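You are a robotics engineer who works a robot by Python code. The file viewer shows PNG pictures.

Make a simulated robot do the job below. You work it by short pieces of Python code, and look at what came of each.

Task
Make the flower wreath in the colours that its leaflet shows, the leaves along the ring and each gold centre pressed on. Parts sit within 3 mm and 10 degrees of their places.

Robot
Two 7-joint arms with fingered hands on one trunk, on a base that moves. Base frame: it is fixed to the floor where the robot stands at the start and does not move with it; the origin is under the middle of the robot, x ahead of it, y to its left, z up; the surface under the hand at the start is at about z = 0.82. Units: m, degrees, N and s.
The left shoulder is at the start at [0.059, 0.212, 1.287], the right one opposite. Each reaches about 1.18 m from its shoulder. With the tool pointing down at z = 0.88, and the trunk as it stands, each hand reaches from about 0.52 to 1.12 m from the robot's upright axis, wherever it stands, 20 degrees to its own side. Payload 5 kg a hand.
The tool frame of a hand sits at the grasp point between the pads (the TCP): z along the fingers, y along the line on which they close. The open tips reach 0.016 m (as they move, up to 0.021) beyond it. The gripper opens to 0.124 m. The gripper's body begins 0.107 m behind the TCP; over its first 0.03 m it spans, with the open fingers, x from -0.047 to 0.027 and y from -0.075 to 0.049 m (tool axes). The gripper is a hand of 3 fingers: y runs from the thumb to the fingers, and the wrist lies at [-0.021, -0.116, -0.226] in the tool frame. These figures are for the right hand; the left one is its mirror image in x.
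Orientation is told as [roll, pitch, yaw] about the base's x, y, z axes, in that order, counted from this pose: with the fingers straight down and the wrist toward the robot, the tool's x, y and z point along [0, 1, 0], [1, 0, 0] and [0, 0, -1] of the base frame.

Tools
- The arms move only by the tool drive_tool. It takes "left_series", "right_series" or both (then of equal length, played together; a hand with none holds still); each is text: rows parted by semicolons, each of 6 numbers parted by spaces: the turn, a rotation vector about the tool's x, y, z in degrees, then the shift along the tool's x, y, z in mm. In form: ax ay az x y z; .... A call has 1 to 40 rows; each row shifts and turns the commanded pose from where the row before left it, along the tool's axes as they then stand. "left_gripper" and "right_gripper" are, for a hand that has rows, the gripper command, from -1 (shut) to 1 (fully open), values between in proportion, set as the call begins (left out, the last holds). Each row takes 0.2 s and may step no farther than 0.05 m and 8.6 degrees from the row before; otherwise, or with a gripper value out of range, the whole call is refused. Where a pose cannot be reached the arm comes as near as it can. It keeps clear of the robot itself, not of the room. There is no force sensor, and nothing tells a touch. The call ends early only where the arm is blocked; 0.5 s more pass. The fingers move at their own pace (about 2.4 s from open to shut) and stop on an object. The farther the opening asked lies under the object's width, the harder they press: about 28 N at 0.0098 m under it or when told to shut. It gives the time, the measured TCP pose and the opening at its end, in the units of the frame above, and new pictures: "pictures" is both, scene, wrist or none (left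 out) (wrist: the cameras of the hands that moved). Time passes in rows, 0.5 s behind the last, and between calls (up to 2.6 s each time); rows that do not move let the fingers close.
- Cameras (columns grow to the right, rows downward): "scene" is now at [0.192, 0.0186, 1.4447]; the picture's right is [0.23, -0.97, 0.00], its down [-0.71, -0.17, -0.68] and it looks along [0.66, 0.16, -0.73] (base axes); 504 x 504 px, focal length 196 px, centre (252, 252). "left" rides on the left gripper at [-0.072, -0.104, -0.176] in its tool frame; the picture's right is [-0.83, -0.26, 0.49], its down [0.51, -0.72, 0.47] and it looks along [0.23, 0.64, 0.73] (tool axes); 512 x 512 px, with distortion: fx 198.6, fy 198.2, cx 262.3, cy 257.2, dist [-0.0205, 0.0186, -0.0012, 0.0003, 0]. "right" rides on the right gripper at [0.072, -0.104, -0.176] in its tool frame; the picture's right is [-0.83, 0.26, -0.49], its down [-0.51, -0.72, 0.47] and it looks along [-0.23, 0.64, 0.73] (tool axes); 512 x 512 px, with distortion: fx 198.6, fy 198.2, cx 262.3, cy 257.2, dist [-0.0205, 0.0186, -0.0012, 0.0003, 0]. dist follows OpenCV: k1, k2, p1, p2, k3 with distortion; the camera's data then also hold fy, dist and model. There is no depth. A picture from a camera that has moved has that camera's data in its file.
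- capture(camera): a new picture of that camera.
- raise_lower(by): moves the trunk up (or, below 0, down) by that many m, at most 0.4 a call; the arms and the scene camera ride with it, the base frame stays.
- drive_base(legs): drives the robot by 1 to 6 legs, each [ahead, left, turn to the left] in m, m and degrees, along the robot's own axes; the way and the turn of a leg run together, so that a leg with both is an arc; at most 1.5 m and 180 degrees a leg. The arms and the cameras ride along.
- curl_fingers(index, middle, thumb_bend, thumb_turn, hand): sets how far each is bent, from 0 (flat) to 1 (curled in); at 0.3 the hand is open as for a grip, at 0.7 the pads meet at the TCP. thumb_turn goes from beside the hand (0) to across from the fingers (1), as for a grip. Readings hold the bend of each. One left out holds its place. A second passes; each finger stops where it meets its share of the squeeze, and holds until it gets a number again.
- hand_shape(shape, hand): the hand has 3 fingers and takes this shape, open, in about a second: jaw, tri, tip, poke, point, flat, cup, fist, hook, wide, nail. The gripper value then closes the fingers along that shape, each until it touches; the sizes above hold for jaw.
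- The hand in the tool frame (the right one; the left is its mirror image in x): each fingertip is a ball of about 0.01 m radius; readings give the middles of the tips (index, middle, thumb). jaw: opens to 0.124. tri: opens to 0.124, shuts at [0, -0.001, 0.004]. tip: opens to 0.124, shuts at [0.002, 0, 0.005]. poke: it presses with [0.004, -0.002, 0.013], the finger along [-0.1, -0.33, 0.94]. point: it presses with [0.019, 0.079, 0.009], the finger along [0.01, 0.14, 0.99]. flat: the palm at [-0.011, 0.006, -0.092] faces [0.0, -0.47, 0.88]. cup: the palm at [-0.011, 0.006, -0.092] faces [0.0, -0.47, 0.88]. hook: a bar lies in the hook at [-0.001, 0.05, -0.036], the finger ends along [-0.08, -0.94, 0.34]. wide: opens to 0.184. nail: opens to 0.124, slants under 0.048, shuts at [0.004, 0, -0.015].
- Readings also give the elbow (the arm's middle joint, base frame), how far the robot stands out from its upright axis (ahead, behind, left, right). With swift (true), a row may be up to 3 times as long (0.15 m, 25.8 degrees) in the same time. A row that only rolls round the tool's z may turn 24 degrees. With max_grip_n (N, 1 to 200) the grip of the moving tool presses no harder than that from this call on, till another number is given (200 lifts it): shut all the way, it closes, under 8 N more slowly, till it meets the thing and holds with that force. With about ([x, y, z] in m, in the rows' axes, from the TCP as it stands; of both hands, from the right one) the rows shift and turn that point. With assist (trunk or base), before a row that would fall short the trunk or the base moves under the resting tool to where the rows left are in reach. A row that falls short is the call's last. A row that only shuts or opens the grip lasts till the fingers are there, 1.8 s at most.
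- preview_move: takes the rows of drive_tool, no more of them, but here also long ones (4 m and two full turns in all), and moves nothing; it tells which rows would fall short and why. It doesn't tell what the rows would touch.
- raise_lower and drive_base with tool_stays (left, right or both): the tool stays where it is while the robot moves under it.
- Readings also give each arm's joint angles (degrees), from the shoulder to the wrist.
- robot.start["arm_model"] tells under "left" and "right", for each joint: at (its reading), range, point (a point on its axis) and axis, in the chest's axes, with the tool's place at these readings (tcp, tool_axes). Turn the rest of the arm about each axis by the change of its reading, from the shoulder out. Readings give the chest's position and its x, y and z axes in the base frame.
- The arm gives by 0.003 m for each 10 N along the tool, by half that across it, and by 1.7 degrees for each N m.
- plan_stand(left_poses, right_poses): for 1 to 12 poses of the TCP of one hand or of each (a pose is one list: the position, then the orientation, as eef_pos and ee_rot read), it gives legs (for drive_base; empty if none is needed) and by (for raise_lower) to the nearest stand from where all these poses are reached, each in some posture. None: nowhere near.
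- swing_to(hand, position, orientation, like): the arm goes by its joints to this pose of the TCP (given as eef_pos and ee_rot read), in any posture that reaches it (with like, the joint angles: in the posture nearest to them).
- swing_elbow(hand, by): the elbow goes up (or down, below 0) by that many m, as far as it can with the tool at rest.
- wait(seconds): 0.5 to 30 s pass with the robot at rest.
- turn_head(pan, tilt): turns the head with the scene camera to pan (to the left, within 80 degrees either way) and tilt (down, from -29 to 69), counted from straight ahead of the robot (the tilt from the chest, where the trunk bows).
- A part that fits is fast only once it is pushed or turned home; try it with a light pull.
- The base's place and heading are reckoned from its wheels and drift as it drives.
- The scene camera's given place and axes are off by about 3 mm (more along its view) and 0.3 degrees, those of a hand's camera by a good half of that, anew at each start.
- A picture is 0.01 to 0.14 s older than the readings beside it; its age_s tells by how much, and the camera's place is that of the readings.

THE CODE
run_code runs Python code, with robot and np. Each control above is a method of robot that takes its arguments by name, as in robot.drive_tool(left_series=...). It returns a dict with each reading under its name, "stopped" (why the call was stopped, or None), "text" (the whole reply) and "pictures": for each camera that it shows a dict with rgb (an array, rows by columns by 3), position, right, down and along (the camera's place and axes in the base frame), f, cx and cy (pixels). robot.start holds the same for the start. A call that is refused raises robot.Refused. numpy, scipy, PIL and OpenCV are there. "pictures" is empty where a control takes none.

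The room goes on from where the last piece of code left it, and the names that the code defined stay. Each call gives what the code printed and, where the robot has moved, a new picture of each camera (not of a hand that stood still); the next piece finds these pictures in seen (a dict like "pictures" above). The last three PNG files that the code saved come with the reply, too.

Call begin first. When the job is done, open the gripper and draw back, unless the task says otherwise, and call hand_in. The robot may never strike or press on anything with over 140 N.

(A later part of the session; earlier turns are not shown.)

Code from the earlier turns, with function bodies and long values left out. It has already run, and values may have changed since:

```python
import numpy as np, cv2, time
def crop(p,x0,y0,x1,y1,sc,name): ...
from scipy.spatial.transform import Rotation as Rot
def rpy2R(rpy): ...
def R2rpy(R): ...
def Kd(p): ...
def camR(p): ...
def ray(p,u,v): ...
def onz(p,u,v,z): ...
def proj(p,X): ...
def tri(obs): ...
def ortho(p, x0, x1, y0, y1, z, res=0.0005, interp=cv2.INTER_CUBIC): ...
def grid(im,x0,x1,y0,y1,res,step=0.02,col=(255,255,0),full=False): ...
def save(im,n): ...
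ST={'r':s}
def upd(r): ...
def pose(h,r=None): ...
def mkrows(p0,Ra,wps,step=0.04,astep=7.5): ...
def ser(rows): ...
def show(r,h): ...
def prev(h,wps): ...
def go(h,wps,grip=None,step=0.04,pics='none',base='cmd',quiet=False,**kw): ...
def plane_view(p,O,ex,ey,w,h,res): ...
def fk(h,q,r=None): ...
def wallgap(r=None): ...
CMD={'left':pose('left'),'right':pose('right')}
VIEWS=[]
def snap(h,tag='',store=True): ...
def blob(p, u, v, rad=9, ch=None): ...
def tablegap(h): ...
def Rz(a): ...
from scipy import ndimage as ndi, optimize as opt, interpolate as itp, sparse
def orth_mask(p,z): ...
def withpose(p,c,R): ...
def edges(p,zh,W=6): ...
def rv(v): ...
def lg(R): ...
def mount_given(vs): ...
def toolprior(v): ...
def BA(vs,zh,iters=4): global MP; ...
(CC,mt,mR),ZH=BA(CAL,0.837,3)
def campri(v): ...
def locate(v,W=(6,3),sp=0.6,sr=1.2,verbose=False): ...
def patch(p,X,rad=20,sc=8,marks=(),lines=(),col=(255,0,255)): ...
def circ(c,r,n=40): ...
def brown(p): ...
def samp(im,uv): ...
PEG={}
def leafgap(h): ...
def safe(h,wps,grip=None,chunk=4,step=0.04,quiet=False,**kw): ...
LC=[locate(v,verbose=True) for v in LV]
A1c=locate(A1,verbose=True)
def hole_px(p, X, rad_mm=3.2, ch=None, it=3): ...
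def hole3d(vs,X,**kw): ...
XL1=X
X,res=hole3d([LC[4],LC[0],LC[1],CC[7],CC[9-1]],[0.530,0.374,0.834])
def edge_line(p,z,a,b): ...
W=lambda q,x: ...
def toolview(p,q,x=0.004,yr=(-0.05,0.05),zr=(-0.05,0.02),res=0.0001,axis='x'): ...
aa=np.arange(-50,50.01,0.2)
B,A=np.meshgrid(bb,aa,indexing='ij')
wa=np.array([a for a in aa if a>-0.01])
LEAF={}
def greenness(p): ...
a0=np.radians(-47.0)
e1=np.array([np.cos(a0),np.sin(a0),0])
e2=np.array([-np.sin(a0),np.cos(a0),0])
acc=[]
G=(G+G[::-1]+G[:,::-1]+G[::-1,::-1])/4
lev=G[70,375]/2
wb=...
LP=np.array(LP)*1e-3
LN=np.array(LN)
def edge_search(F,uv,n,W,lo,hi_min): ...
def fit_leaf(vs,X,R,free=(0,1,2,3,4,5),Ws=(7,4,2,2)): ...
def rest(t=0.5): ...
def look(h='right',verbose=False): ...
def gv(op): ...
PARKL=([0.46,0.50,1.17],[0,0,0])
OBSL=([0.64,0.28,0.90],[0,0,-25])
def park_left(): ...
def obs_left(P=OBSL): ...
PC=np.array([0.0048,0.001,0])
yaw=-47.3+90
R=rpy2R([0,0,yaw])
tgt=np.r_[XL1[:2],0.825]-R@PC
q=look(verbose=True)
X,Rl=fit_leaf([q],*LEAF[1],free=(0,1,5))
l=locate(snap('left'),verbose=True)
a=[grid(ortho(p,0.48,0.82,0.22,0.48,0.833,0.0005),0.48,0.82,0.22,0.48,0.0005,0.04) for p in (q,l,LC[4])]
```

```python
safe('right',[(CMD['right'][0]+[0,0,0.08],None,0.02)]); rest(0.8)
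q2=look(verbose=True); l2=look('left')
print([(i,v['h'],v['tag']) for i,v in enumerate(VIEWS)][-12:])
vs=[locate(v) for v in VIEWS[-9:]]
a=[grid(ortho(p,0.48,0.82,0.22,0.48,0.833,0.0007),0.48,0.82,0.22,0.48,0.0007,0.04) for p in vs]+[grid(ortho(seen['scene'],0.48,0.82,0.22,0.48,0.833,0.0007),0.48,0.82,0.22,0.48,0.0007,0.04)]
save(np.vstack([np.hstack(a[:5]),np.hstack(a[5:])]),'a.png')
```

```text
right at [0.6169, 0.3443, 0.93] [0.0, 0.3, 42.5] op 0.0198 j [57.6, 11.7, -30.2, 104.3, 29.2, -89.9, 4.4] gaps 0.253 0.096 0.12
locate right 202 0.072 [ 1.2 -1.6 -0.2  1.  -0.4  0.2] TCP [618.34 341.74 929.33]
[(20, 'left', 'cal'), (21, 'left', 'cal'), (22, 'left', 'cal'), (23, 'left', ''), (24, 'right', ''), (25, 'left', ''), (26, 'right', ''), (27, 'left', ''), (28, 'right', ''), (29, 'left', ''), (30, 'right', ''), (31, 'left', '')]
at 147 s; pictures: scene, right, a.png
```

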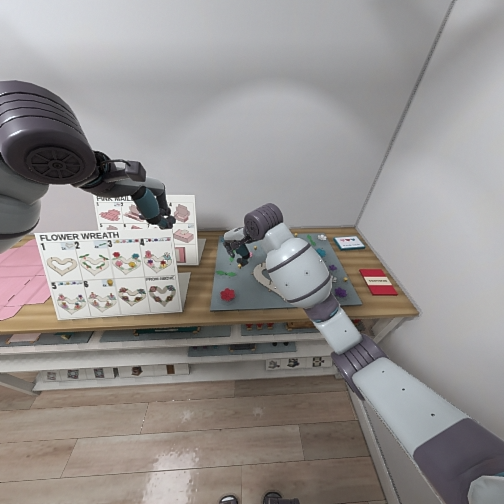

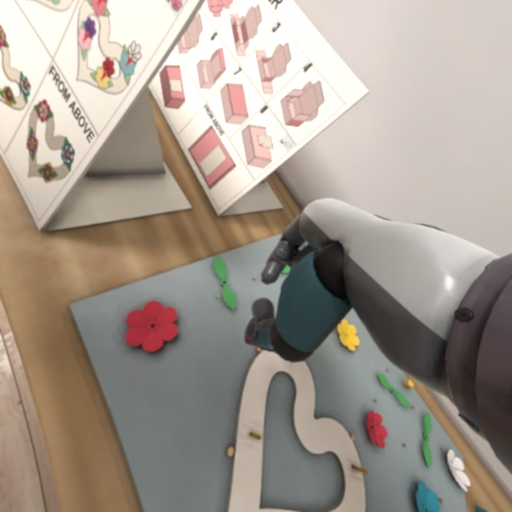

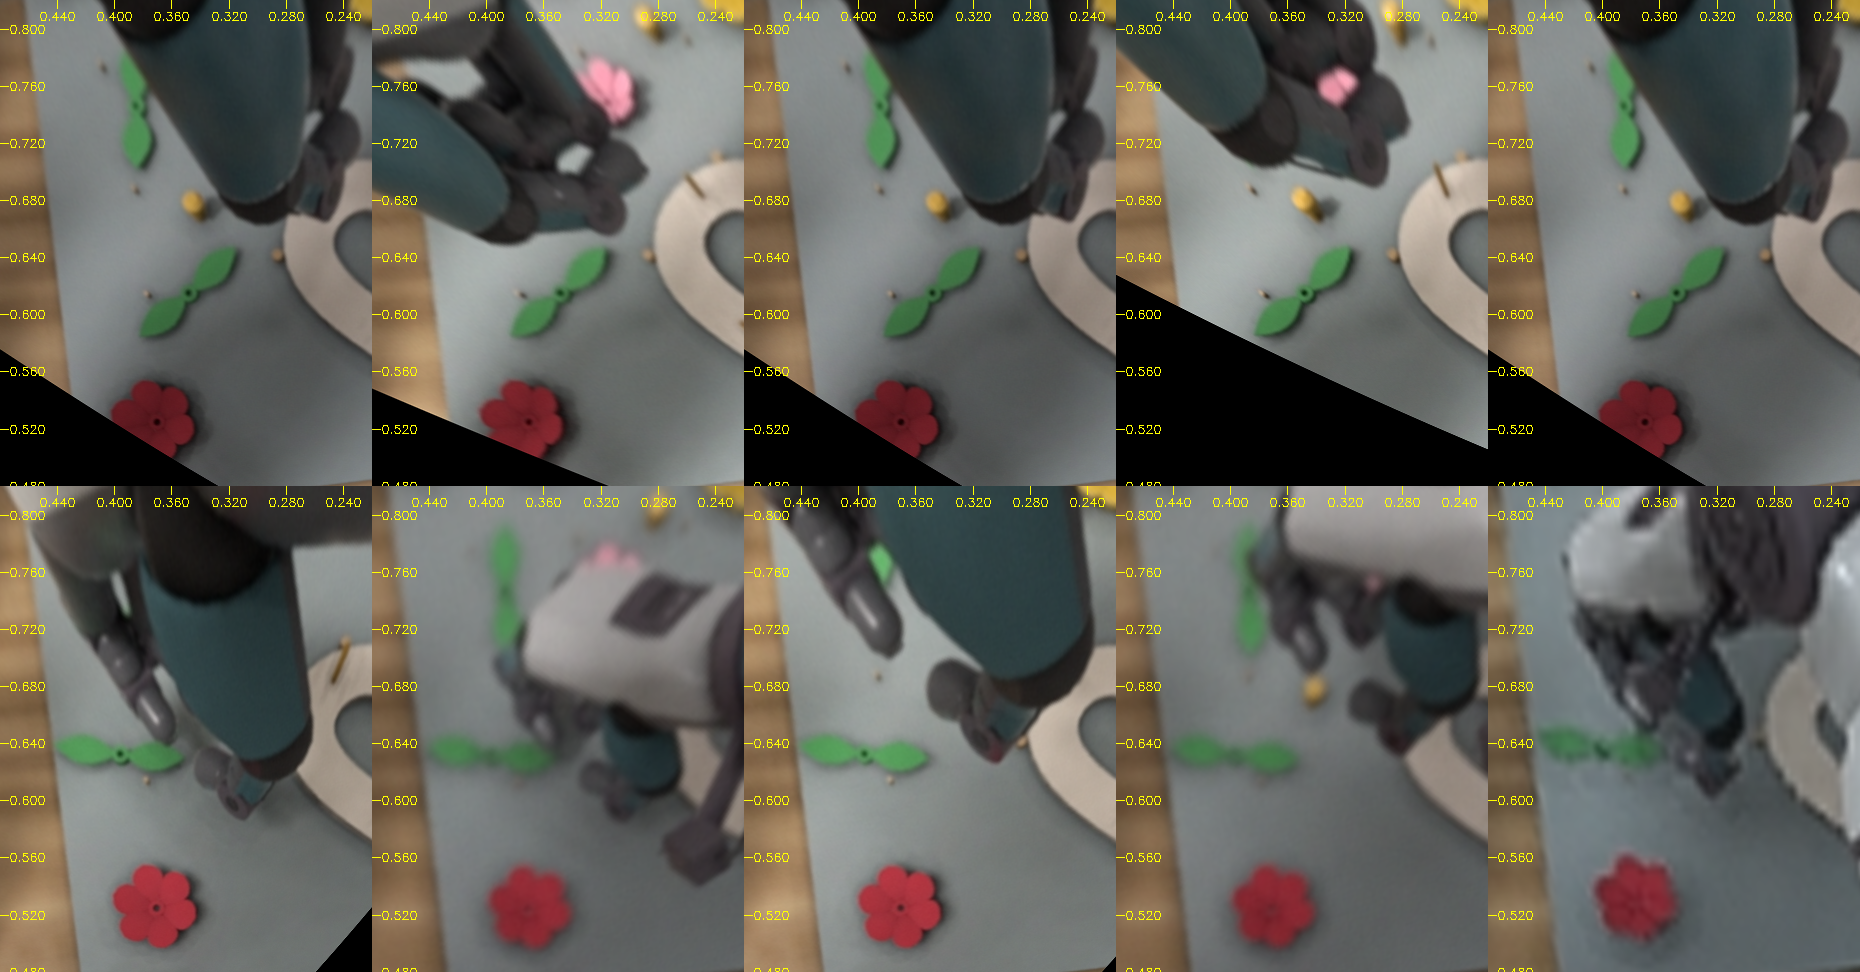

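```python
LEAF[1]=fit_leaf([q,q2],[0.632,0.394,0.833],Rz(85),free=(0,1,5))
def leafyaw(Rl): return np.degrees(np.arctan2(Rl[1,0],Rl[0,0]))
def wrap(a,c=0,per=180): return (a-c+per/2)%per-per/2+c
X,Rl=LEAF[1]; yaw=wrap(leafyaw(Rl)+90); R=rpy2R([0,0,yaw]); HOFF=PC+[0.0245,0,0]
tgt=X-R@HOFF; print(yaw,tgt)
safe('right',[(np.r_[tgt[:2],0.90],R)],chunk=2)
safe('right',[(np.r_[tgt[:2],0.85],R,0.02)],grip=gv(0.026)); rest(0.8)
q=look(verbose=True)
X,Rl=fit_leaf([q],*LEAF[1],free=(0,1,5))
print('hub in tool',(q['TR'].T@(X-q['TP'])*1000).round(1),R2rpy(q['TR']).round(1),ST['r']['right_fingertips'])
save(patch(q,X,70,7,marks=[X,W(q,PC+[0,0,-0.004])]),'a.png')
```

```text
leaf [633.34 396.12 833.  ] rpy [ 0.   0.  84.2] [84, 84] 0.22
-5.789217517434622 [0.6293943  0.36706927 0.833     ]
right at [0.6294, 0.3663, 0.9003] [-0.2, 0.0, -6.1] op 0.0198 j [65.1, 12.0, -49.3, 100.1, 7.3, -101.0, 59.9] gaps 0.259 0.095 0.078
right at [0.6297, 0.3673, 0.8489] [-0.2, -0.1, -5.9] op 0.026 j [62.3, 12.7, -50.9, 97.5, 5.7, -95.9, 61.2] gaps 0.255 0.081 0.08
locate right 134 0.103 [-0.5 -1.3  0.5 -0.  -0.2 -0.8] TCP [628.83 365.87 849.86]
leaf [633.64 395.9  833.  ] rpy [ 0.   0.  83.9] [72] 0.18
hub in tool [30.4  1.7 16.8] [-0.2 -0.1 -5.9] [[0.0045, 0.0227, -0.0139], [-0.0134, -0.0041, -0.0578], [0.0027, -0.0244, -0.0172]]
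at 153 s; pictures: scene, right, a.png
```

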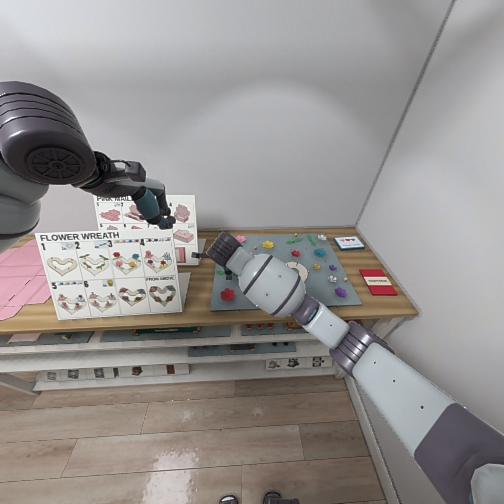

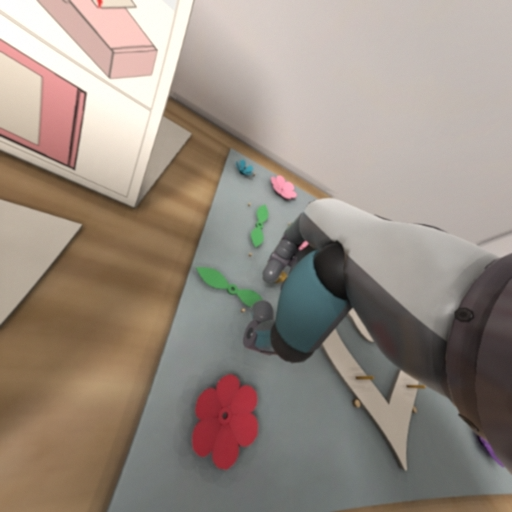

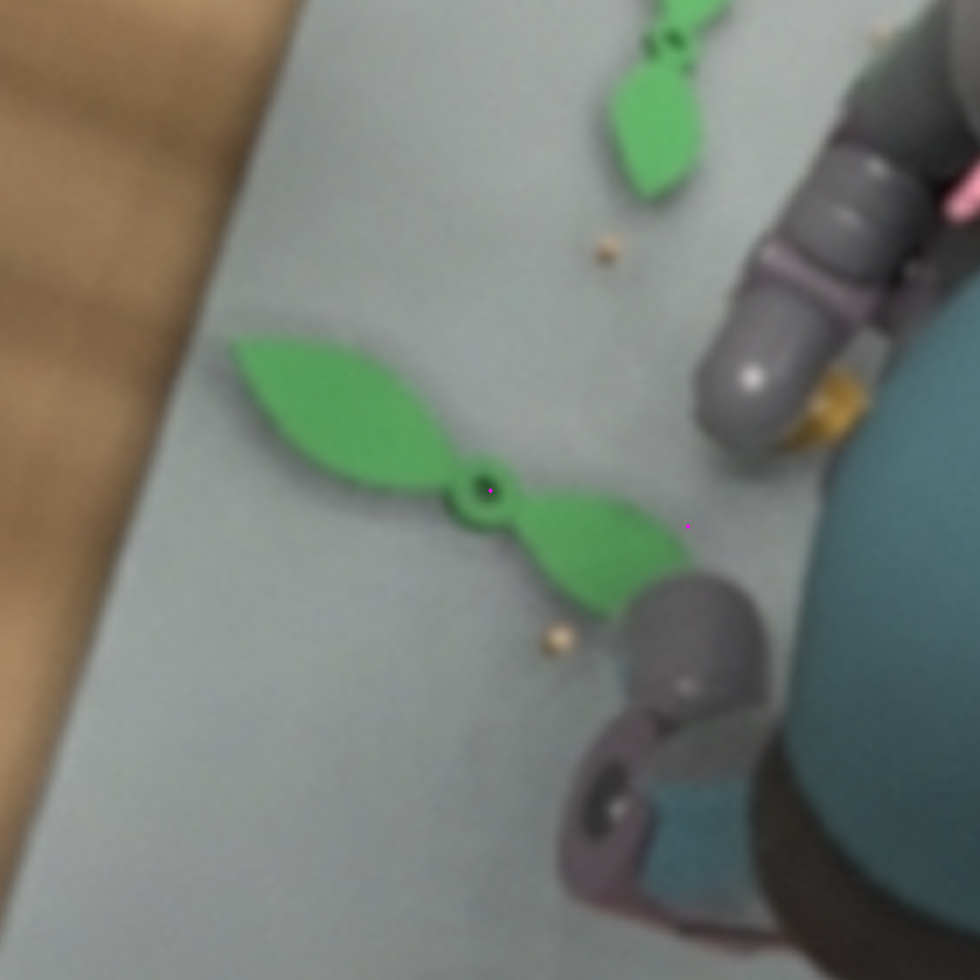

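```python
def shift(h,d,step=0.005,**kw): return go(h,[(CMD[h][0]+np.array(d,float),None,step)],quiet=True,**kw)
def hold(h,n=1,**kw): return upd(robot.drive_tool(**{h+'_series':'; '.join(['0 0 0 0 0 0']*n)},**kw))
d=X-W(q,HOFF); shift('right',[d[0],d[1],0]); shift('right',[0,0,0.831-q['TP'][2]],0.006); rest()
q=look(verbose=True); X,Rl=fit_leaf([q],*LEAF[1],free=(0,1,5)); print('hub in tool',(q['TR'].T@(X-q['TP'])*1000).round(1))
shift('right',[0,0,0.8245-q['TP'][2]],0.002); rest()
qa=look(verbose=True); print(ST['r']['right_fingertips'],ST['r']['right_opening'])
r=hold('right',1,right_gripper=-1,max_grip_n=5); rest(1.5); print(ST['r']['right_fingertips'],ST['r']['right_opening'])
qb=look(verbose=True)
shift('right',[0,0,0.024],0.008); rest(); print(ST['r']['right_fingertips'],ST['r']['right_opening'])
qc=look(verbose=True)
save(np.hstack([patch(p,W(p,HOFF),55,6) for p in (qa,qb,qc)]),'a.png')
```

```text
locate right 114 0.102 [-0.5 -1.1  0.5  0.5 -0.4 -1. ] TCP [630.72 367.21 831.07]
leaf [633.83 395.83 833.  ] rpy [ 0.  0. 84.] [73] 0.2
hub in tool [28.8  0.2 -2. ]
locate right 117 0.09 [-0.2 -1.1  0.5  0.6 -0.8 -1. ] TCP [630.48 366.68 827.65]
[[0.0045, 0.0227, -0.0139], [-0.0134, -0.0041, -0.0578], [0.003, -0.0229, -0.0172]] 0.0259
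[[0.006, 0.0131, -0.0135], [-0.0132, -0.004, -0.0679], [0.003, -0.019, -0.0162]] 0.0103
locate right 117 0.11 [-0.4 -1.1  0.4  0.5 -0.4 -0.8] TCP [630.04 367.46 827.59]
[[0.0062, 0.0119, -0.0145], [-0.0132, -0.004, -0.0679], [0.0023, -0.0188, -0.017]] 0.009
locate right 137 0.099 [ 0.4 -1.4  1.1 -0.3 -0.4 -0.1] TCP [630.99 368.13 848.91]
at 161 s; pictures: scene, right, a.png
```

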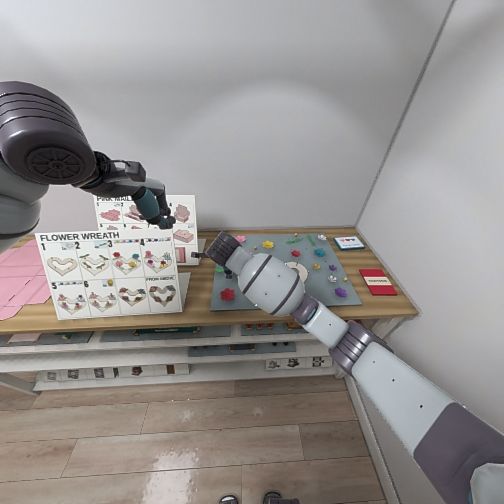

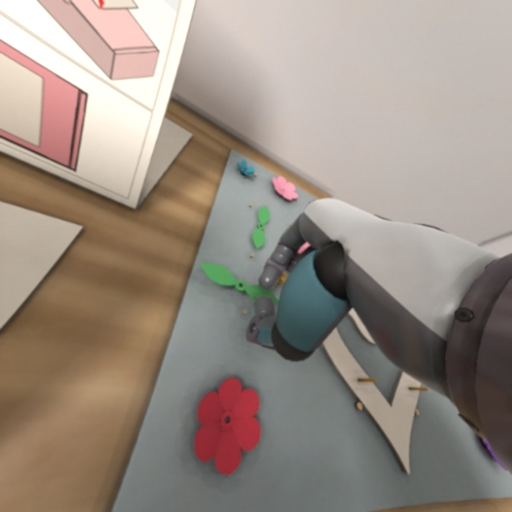

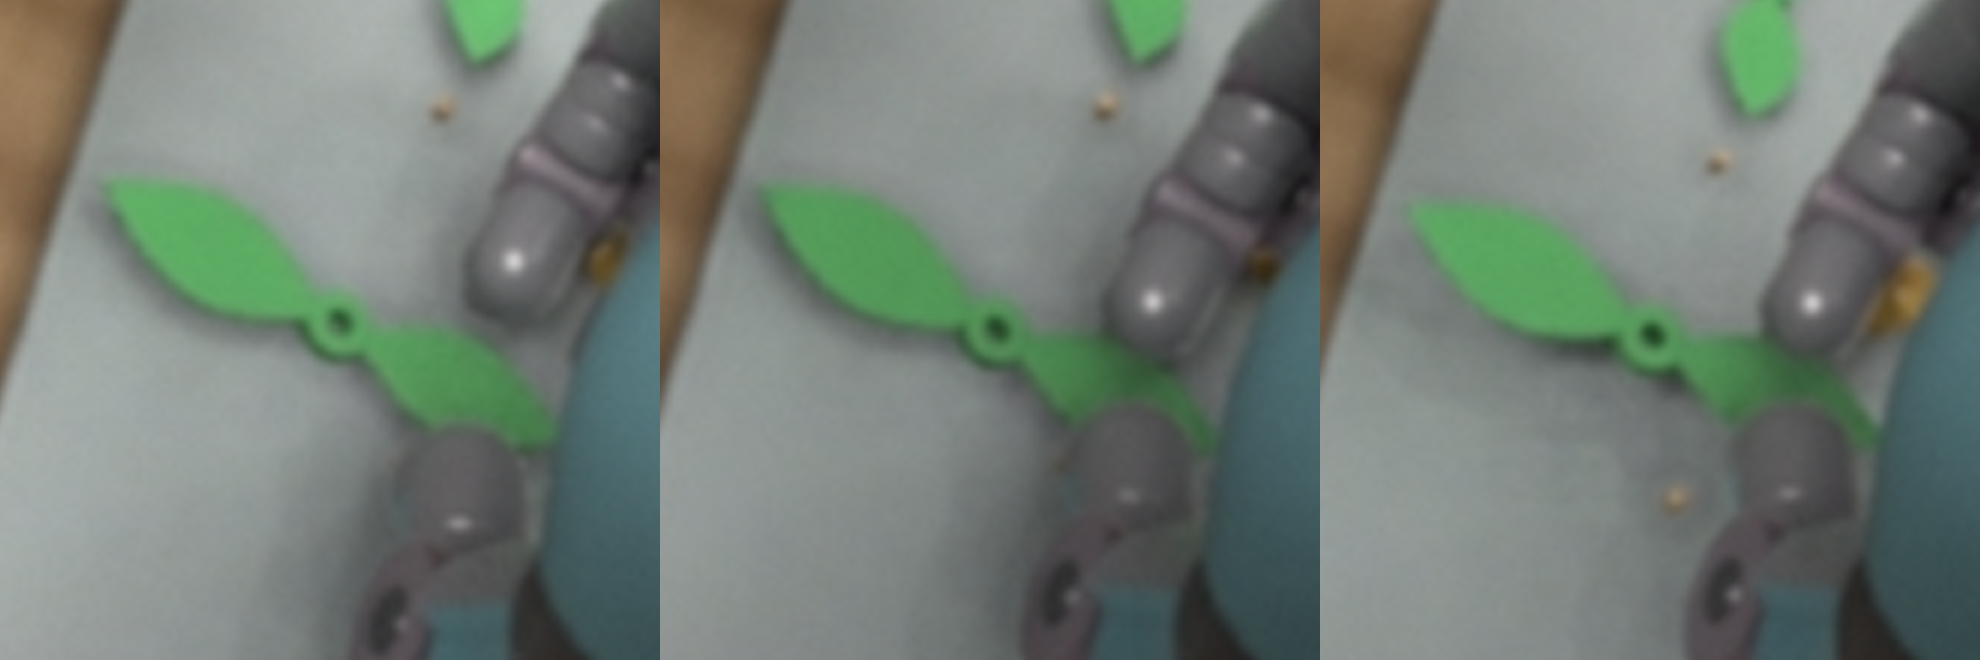

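```python
HEAD=7.07; ZTOP=ZH+0.0215
LDIR=dict(TL=HEAD-90+29.5,TR=HEAD-90-29.5,BL=HEAD-90-41.4,BR=HEAD-90+41.4)
hole_t=np.array([0.0295,-0.002,-0.0055])
def at(hole_t,X,R): return np.array(X)-R@hole_t
shift('right',[0,0,0.05],0.015)
R=rpy2R([0,0,wrap(LDIR['BR']+90)])
safe('right',[(at(hole_t,PEG['BR']+[0,0,0.07],R),R,0.03)])
safe('right',[(at(hole_t,PEG['BR']+[0,0,0.034],R),R,0.02)])
obs_left(); rest(0.8)
q=look(verbose=True); l=look('left',True)
Xh,res=hole3d([q,l],W(q,hole_t)); print(Xh,res,(q['TR'].T@(Xh-q['TP'])*1000).round(2))
X,Rl=fit_leaf([q,l],Xh,Rz(LDIR['BR']))
pl=lambda k:[circ(PEG[k],0.0015),circ(PEG[k]+[0,0,0.0215],0.0015)]
save(np.hstack([patch(p,Xh,50,9,marks=[Xh,*(X+LP@Rl.T)],lines=pl('BR')) for p in (q,l)]),'a.png')
```

```text
right pos [0.6227, 0.1439, 0.8997] rot [-0.5, -0.1, 37.6] open 0.008 elbow [0.2489, -0.2524, 1.008] j [58.4, 43.3, -38.4, 109.9, 48.4, -71.8, 13.1] stopped None t 164.9
Traceback (most recent call last):
  File "code35", line 8, in <module>
    safe('right',[(at(hole_t,PEG['BR']+[0,0,0.07],R),R,0.03)])
    ~~~~^^^^^^^^^^^^^^^^^^^^^^^^^^^^^^^^^^^^^^^^^^^^^^^^^^^^^^
  File "code20", line 24, in safe
    show(r,h); raise RuntimeError('clearance %s %s %s'%(wallgap(),tablegap(h),leafgap(h)))
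               ^^^^^^^^^^^^^^^^^^^^^^^^^^^^^^^^^^^^^^^^^^^^^^^^^^^^^^^^^^^^^^^^^^^^^^^^^^^
RuntimeError: clearance 0.02 0.158 0.317
at 165 s; pictures: scene, right
```

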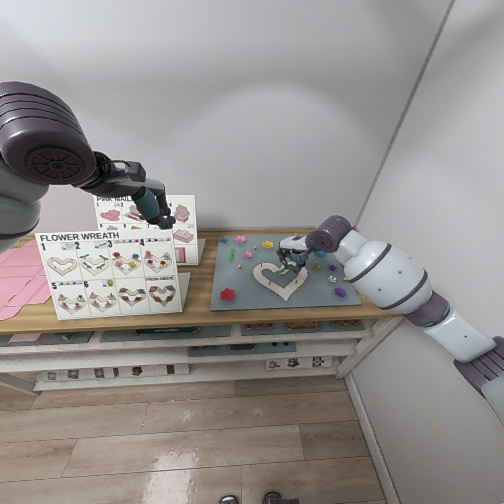

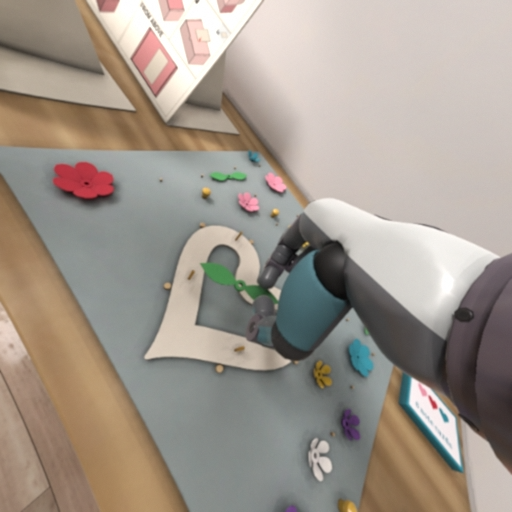

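```python
def tuck(target=0.16):
    for i in range(5):
        if wallgap()>=target: break
        r=upd(robot.swing_elbow(hand='right',by=-0.04))
        if r['stopped']: print('tuck',r['stopped']); break
    return wallgap()
def safe(h,wps,grip=None,chunk=2,step=0.04,quiet=False,**kw):
    p,R=CMD[h]; rows,p1,R1=mkrows(p,R,wps,step)
    for i in range(0,len(rows),chunk):
        a={h+'_series':ser(rows[i:i+chunk])}
        if grip is not None: a[h+'_gripper']=grip
        r=upd(robot.drive_tool(**a,**kw))
        for row in rows[i:i+chunk]:
            p=p+R@row[3:]/1000; R=R@Rot.from_rotvec(np.radians(row[:3])).as_matrix()
        CMD[h]=(p,R)
        if r['stopped']:
            CMD[h]=pose(h); print(r['text']); raise RuntimeError('stopped')
        if np.linalg.norm(pose(h)[0]-p)>0.008:
            print(r['text']); CMD[h]=pose(h); raise RuntimeError('off target')
        if h=='right' and wallgap()<0.11 and p[2]>0.88: print('tuck',wallgap(),'->',tuck(0.14))
        if (h=='right' and wallgap()<0.05) or tablegap(h)<0.02 or leafgap(h)<0.02:
            show(r,h); raise RuntimeError('clearance %s %s %s'%(wallgap(),tablegap(h),leafgap(h)))
    r=ST['r']
    if not quiet: print(h,'at',r[h+'_eef_pos'],r[h+'_ee_rot'],'op',r[h+'_opening'],'j',r[h+'_joint angles'],'gaps',wallgap(),tablegap(h),leafgap(h))
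    return r
print(tuck(0.17),ST['r']['right_elbow'],ST['r']['right_eef_pos'],CMD['right'][0])
safe('right',[(at(hole_t,PEG['BR']+[0,0,0.07],R),R,0.03)])
safe('right',[(at(hole_t,PEG['BR']+[0,0,0.034],R),R,0.02)])
obs_left(); rest(0.8)
q=look(verbose=True); l=look('left',True)
Xh,res=hole3d([q,l],W(q,hole_t)); print(Xh,res,(q['TR'].T@(Xh-q['TP'])*1000).round(2))
X,Rl=fit_leaf([q,l],Xh,Rz(LDIR['BR']))
pl=lambda k:[circ(PEG[k],0.0015),circ(PEG[k]+[0,0,0.0215],0.0015)]
save(np.hstack([patch(p,Xh,50,9,marks=[Xh,*(X+LP@Rl.T)],lines=pl('BR')) for p in (q,l)]),'a.png')
```

```text
0.176 [0.2086, -0.0999, 0.8843] [0.6239, 0.1453, 0.9005] [0.62422752 0.1454251  0.89942679]
right at [0.6237, 0.092, 0.9009] [0.1, 0.1, 48.4] op 0.008 j [45.6, 24.6, -6.8, 107.2, 46.4, -90.7, -20.5] gaps 0.134 0.113 0.372
right at [0.6231, 0.0904, 0.8669] [-0.4, 0.2, 48.4] op 0.008 j [43.4, 24.5, -7.4, 105.5, 45.4, -87.3, -22.3] gaps 0.139 0.099 0.375
left at [0.6394, 0.2808, 0.8993] [-0.1, 0.1, -24.8] op 0.0001 j [82.5, 29.9, -70.4, 100.6, 44.3, -66.8, 35.7] gaps 0.135 0.173 0.051
locate right 216 0.052 [ 0.8 -0.1  0.6  0.3 -0.  -0.9] TCP [624.03  90.49 866.58]
locate left 251 0.053 [-0.8 -0.2 -0.3  0.  -0.4 -1.4] TCP [638.85 280.87 899.34]
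[0.60106012 0.10959904 0.87022685] [[-0.23, 0.04], [-0.18, -0.15]] [29.85 -1.03 -3.79]
leaf [601.81 108.68 869.77] rpy [ -0.3  -2.  -40.6] [68, 69] 0.27
at 175 s; pictures: scene, right, left, a.png
```

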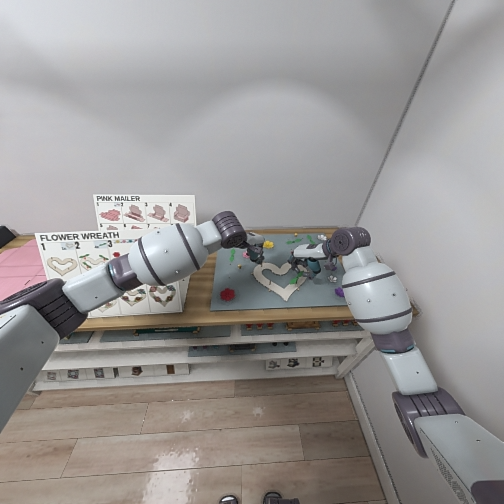

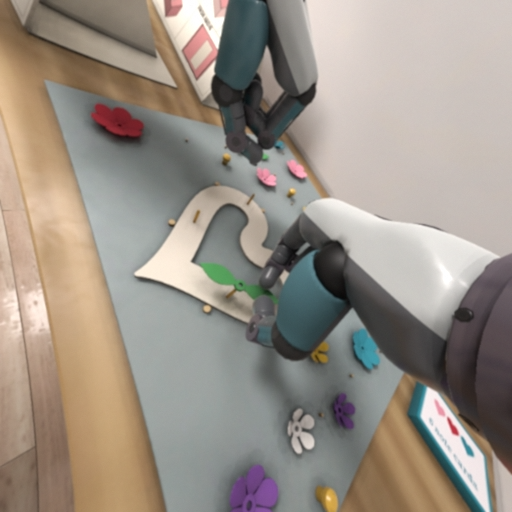

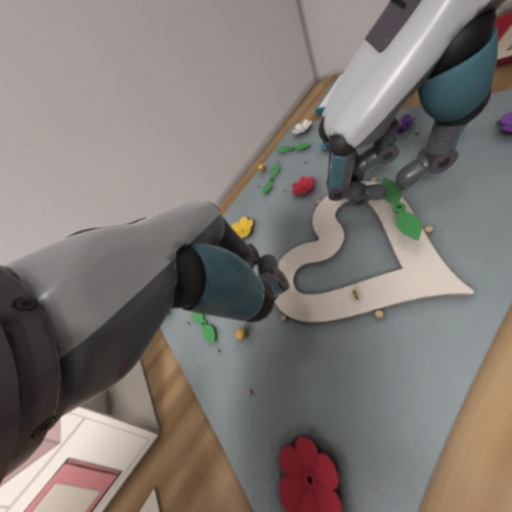

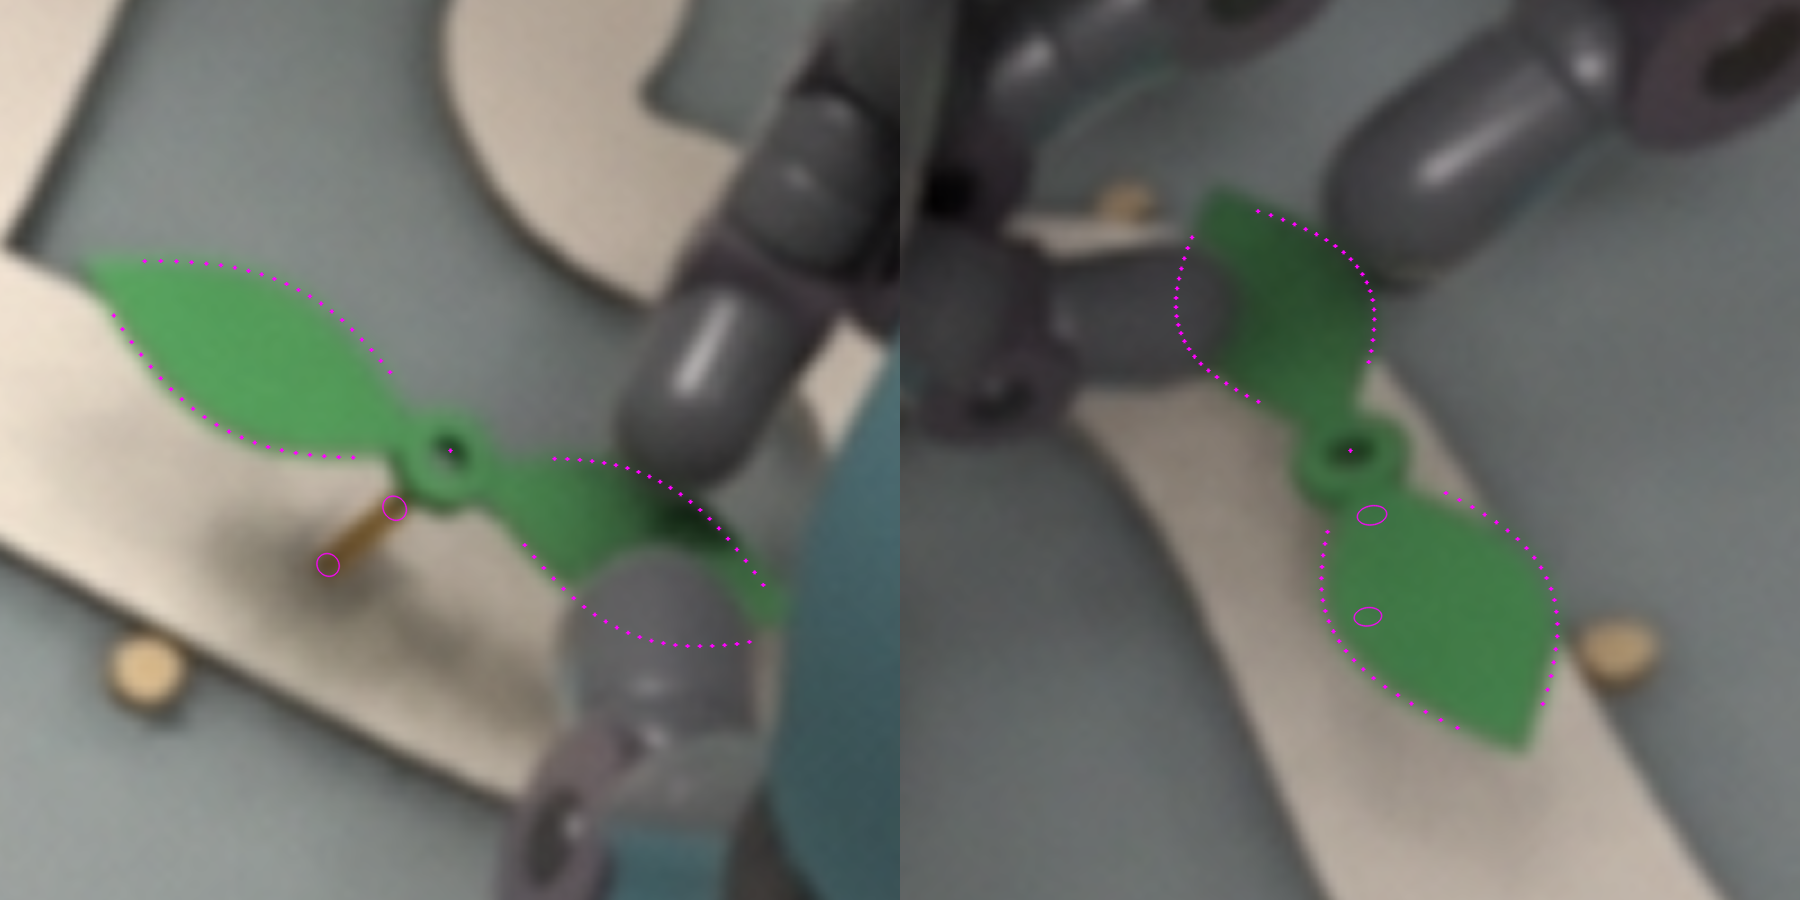

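```python
hub=lambda X:[circ(X,0.0021),circ(X,0.0058),circ(X-[0,0,0.0025],0.0058)]
save(np.vstack([np.hstack([patch(p,Xh,12,20,lines=hub(c)) for p in (q,l)]+[patch(p,Xh,12,20) for p in (q,l)]) for c in (Xh,X)]),'a.png')
```

```text
at 175 s; pictures: a.png
```

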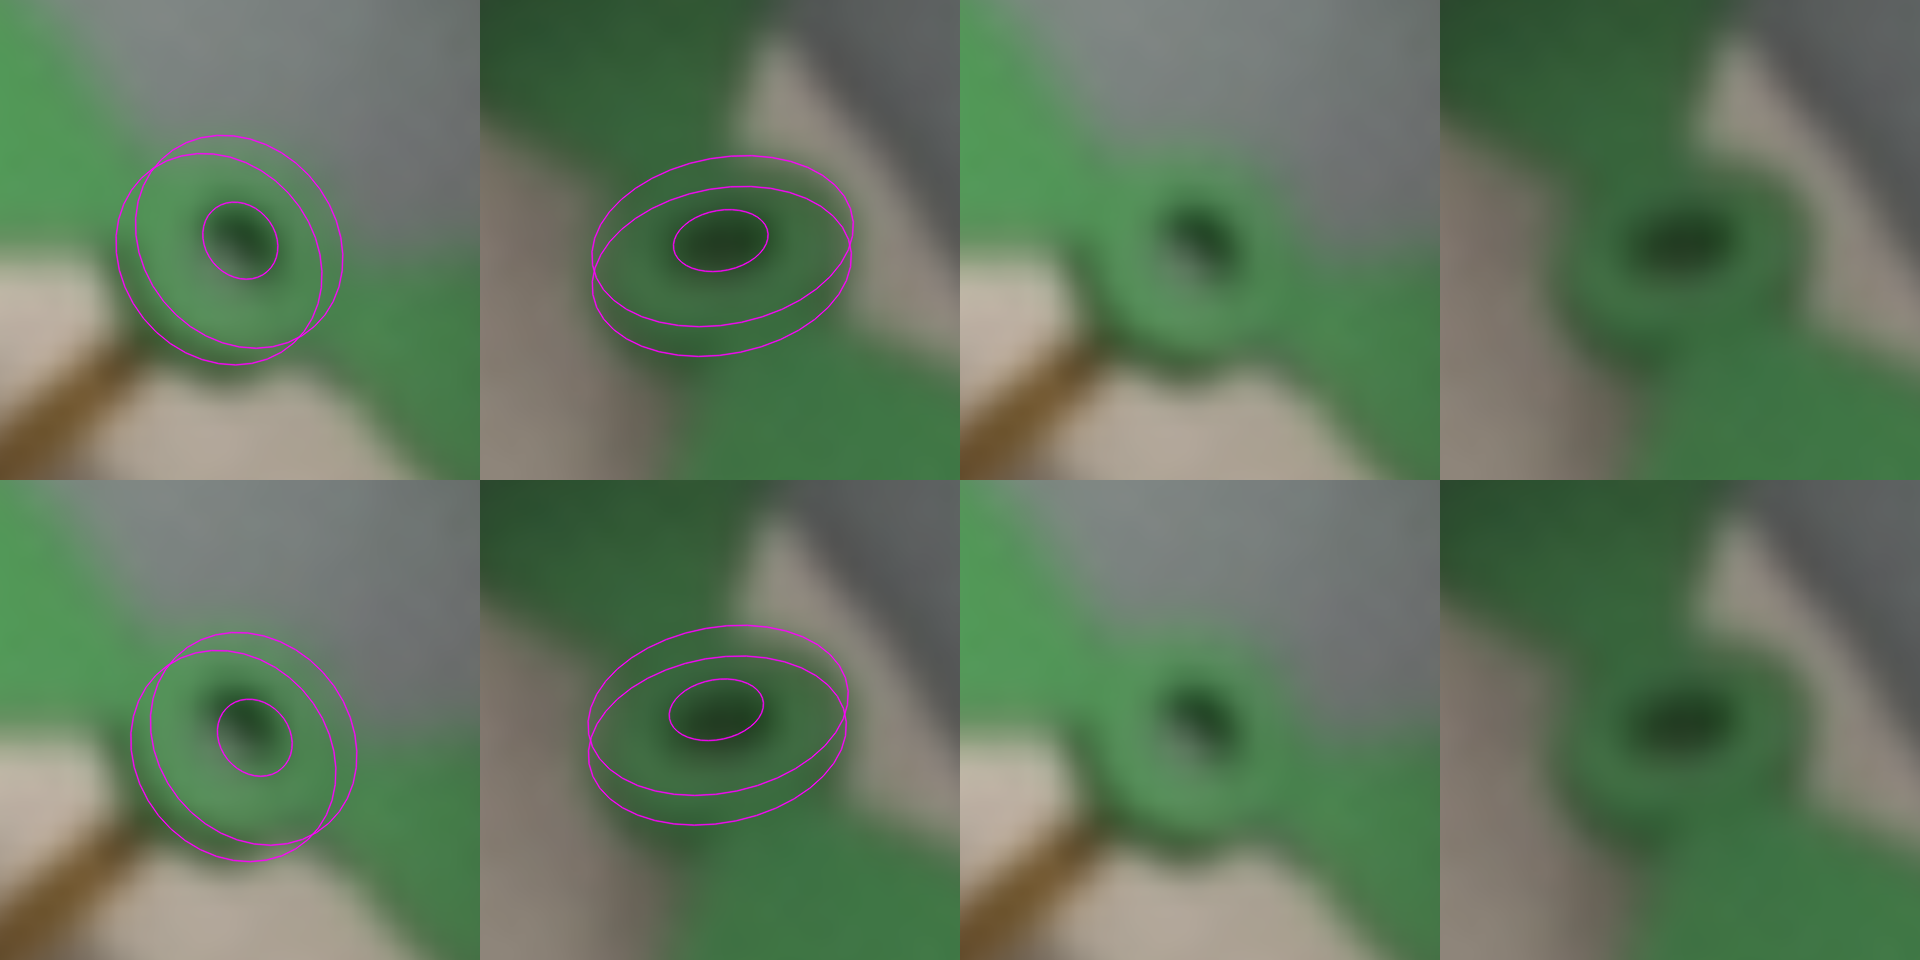

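```python
def hole_px(p,X,rad_mm=3.6,it=4,mode='chroma'):
    im=p['rgb'].astype(np.float32)
    L=(im.max(2)-im.min(2)) if mode=='chroma' else im.mean(2) if mode=='lum' else greenness(p)
    uv=proj(p,X)[0]; J=np.array([proj(p,np.array(X)+[0.001,0,0])[0]-uv,proj(p,np.array(X)+[0,0.001,0])[0]-uv]).T
    a=np.arange(-rad_mm,rad_mm+.01,0.2); A,B=np.meshgrid(a,a); m=A*A+B*B<=rad_mm**2; D=np.c_[A[m],B[m]]@J.T
    x0,y0=int(uv[0])-20,int(uv[1])-20; x0=max(x0,0);y0=max(y0,0); sub=L[y0:y0+41,x0:x0+41]
    for i in range(it):
        Q=uv+D; val=ndi.map_coordinates(sub,[Q[:,1]-y0,Q[:,0]-x0],order=3,mode='nearest')
        hi=np.percentile(val,80); lo=val.min(); w=np.clip((0.7*hi+0.3*lo-val)/(0.4*(hi-lo)),0,1)
        uv=(Q*w[:,None]).sum(0)/w.sum()
    return uv,hi-lo
for m in ('lum','chroma','green'):
    X2,res=hole3d([q,l],Xh,mode=m); print(m,(X2*1000).round(2),res,(q['TR'].T@(X2-q['TP'])*1000).round(2))
hole_t=q['TR'].T@(X2-q['TP'])
def servo(pt,tgt,tol=0.00025,n=6,ztol=0.0008,gain=1.0,verbose=True):
    for i in range(n):
        q=look(); e=np.array(tgt)-W(q,pt)
        if verbose: print('  servo err',(e*1000).round(2),q['n'])
        if np.hypot(*e[:2])<tol and abs(e[2])<ztol: break
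        shift('right',e*gain); rest(0.5)
    else: q=look(); e=np.array(tgt)-W(q,pt); print('  servo end',(e*1000).round(2))
    return q
q=servo(hole_t,np.r_[PEG['BR'][:2],ZTOP+0.005]); l=look('left')
X2,res=hole3d([q,l],W(q,hole_t),mode='green'); print((X2-PEG['BR'])*1000,res)
save(np.hstack([patch(p,X2,25,16,lines=pl('BR')+[circ(X2,0.0024)]) for p in (q,l)]),'a.png')
```

```text
lum [601.11 109.59 870.36] [[-0.24, 0.04], [-0.19, -0.15]] [29.81 -1.   -3.92]
chroma [601.22 109.19 868.94] [[0.05, -0.01], [0.04, 0.03]] [29.46 -1.22 -2.49]
green [601.19 109.21 869.  ] [[0.07, -0.01], [0.06, 0.05]] [29.49 -1.23 -2.56]
  servo err [-1.86 -1.38 -7.37] 216
  servo err [0.8 0.6 0.5] 213
  servo err [-0.18  0.53  0.44] 213
  servo err [-0.13 -0.44 -0.59] 213
  servo err [-0.09 -0.58  0.67] 214
  servo err [-0.16 -0.56  0.62] 214
  servo end [-0.21  0.59 -0.66]
[ 0.3259581  -0.66550242 27.20813009] [[0.15, -0.03], [0.12, 0.1]]
at 181 s; pictures: scene, right, a.png
```

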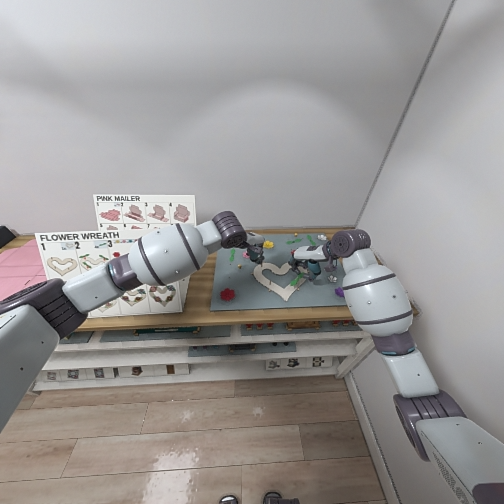

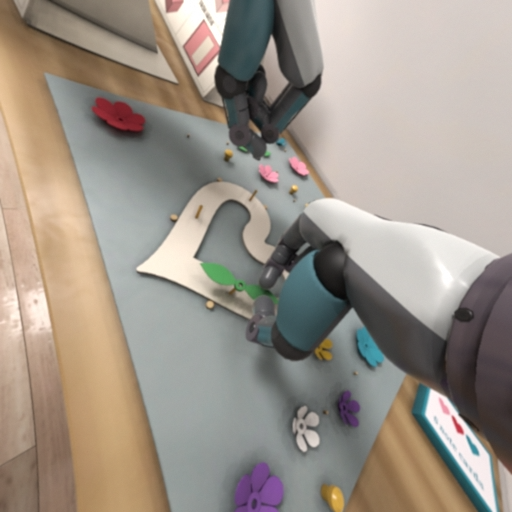

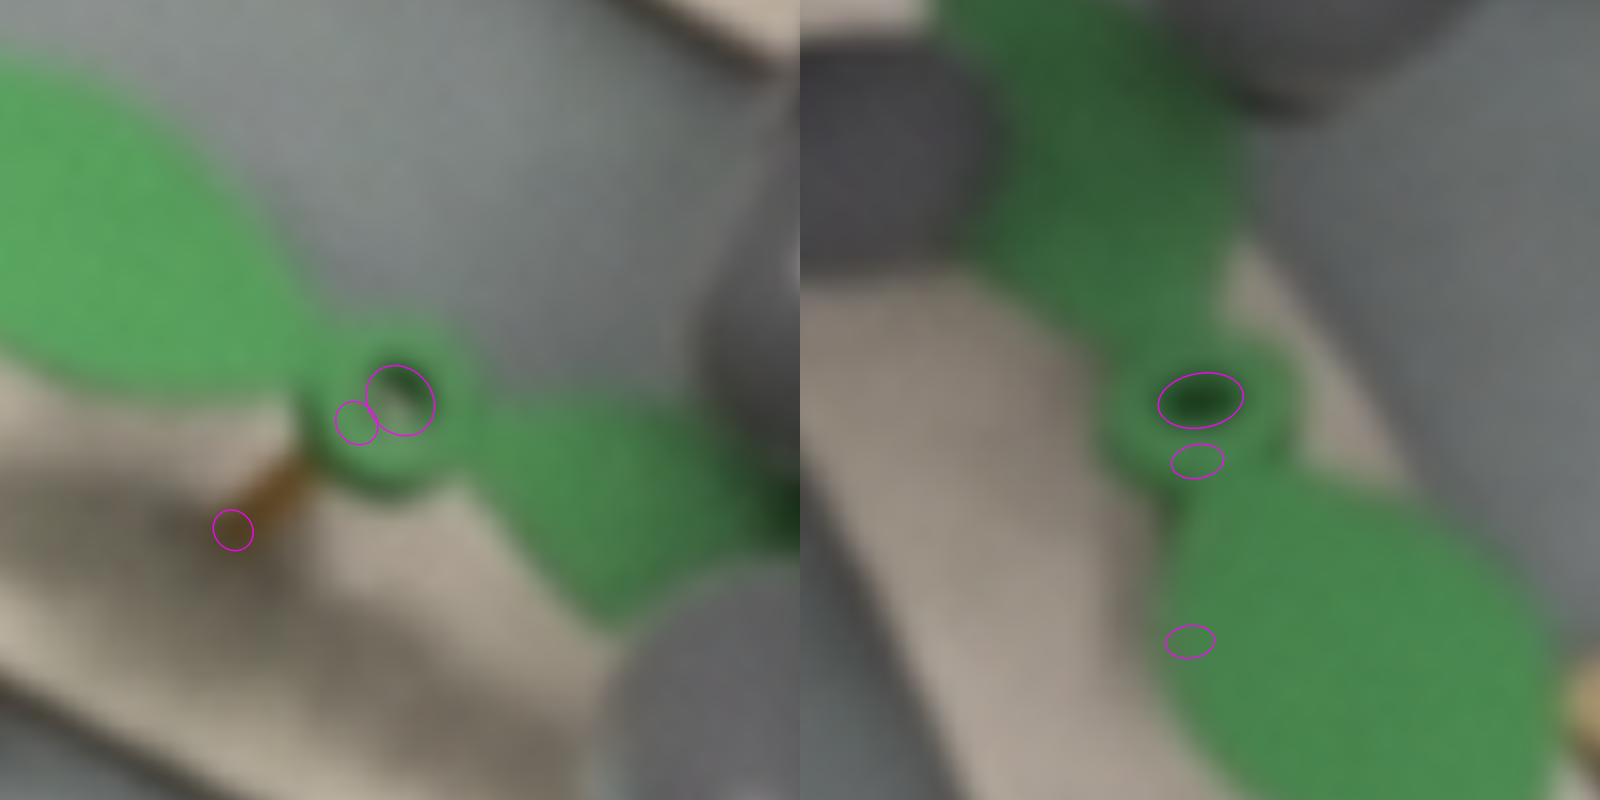

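```python
def servo(pt,tgt,tol=0.00025,n=7,ztol=0.001,up=0.009,verbose=True):
    for i in range(n+1):
        q=look(); e=np.array(tgt)-W(q,pt)
        if verbose: print('  servo err',(e*1000).round(2),q['n'])
        if i>0 and np.hypot(*e[:2])<tol and abs(e[2])<ztol: break
        if i==n: print('  servo not converged'); break
        c=CMD['right'][0]+e*(1.0 if i<2 else 0.7)
        go('right',[(c+[0,0,up],None,0.01),(c+[0,0,up],None),(c,None,0.003)],quiet=True); rest(0.5)
    return q
q=servo(hole_t,np.r_[PEG['BR'][:2],ZTOP+0.0045])
ims=[]
for i in range(3):
    shift('right',[0,0,-0.003],0.0015); rest(); q=look(); l=look('left')
    print(((W(q,hole_t)-PEG['BR'])*1000).round(2),ST['r']['right_opening'])
    ims.append(np.vstack([patch(p,W(q,hole_t),25,10,lines=[circ(W(q,hole_t),0.0058)]) for p in (q,l)]))
save(np.hstack(ims),'a.png')
```

```text
servo err [-0.22  0.66 -1.17] 190
  servo err [0.85 0.55 0.03] 213
  servo err [-0.7  -0.8   0.37] 213
  servo err [-0.27 -0.21 -0.46] 212
  servo err [0.95 0.74 0.06] 213
  servo err [-0.61 -0.18 -0.35] 212
  servo err [ 0.34 -0.88  0.15] 211
  servo err [ 0.43  0.66 -0.26] 212
  servo not converged
[-0.26 -0.43 23.82] 0.0079
[-0.24 -0.48 20.45] 0.0079
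[ 0.07 -0.23 16.89] 0.0079
at 197 s; pictures: scene, right, a.png
```

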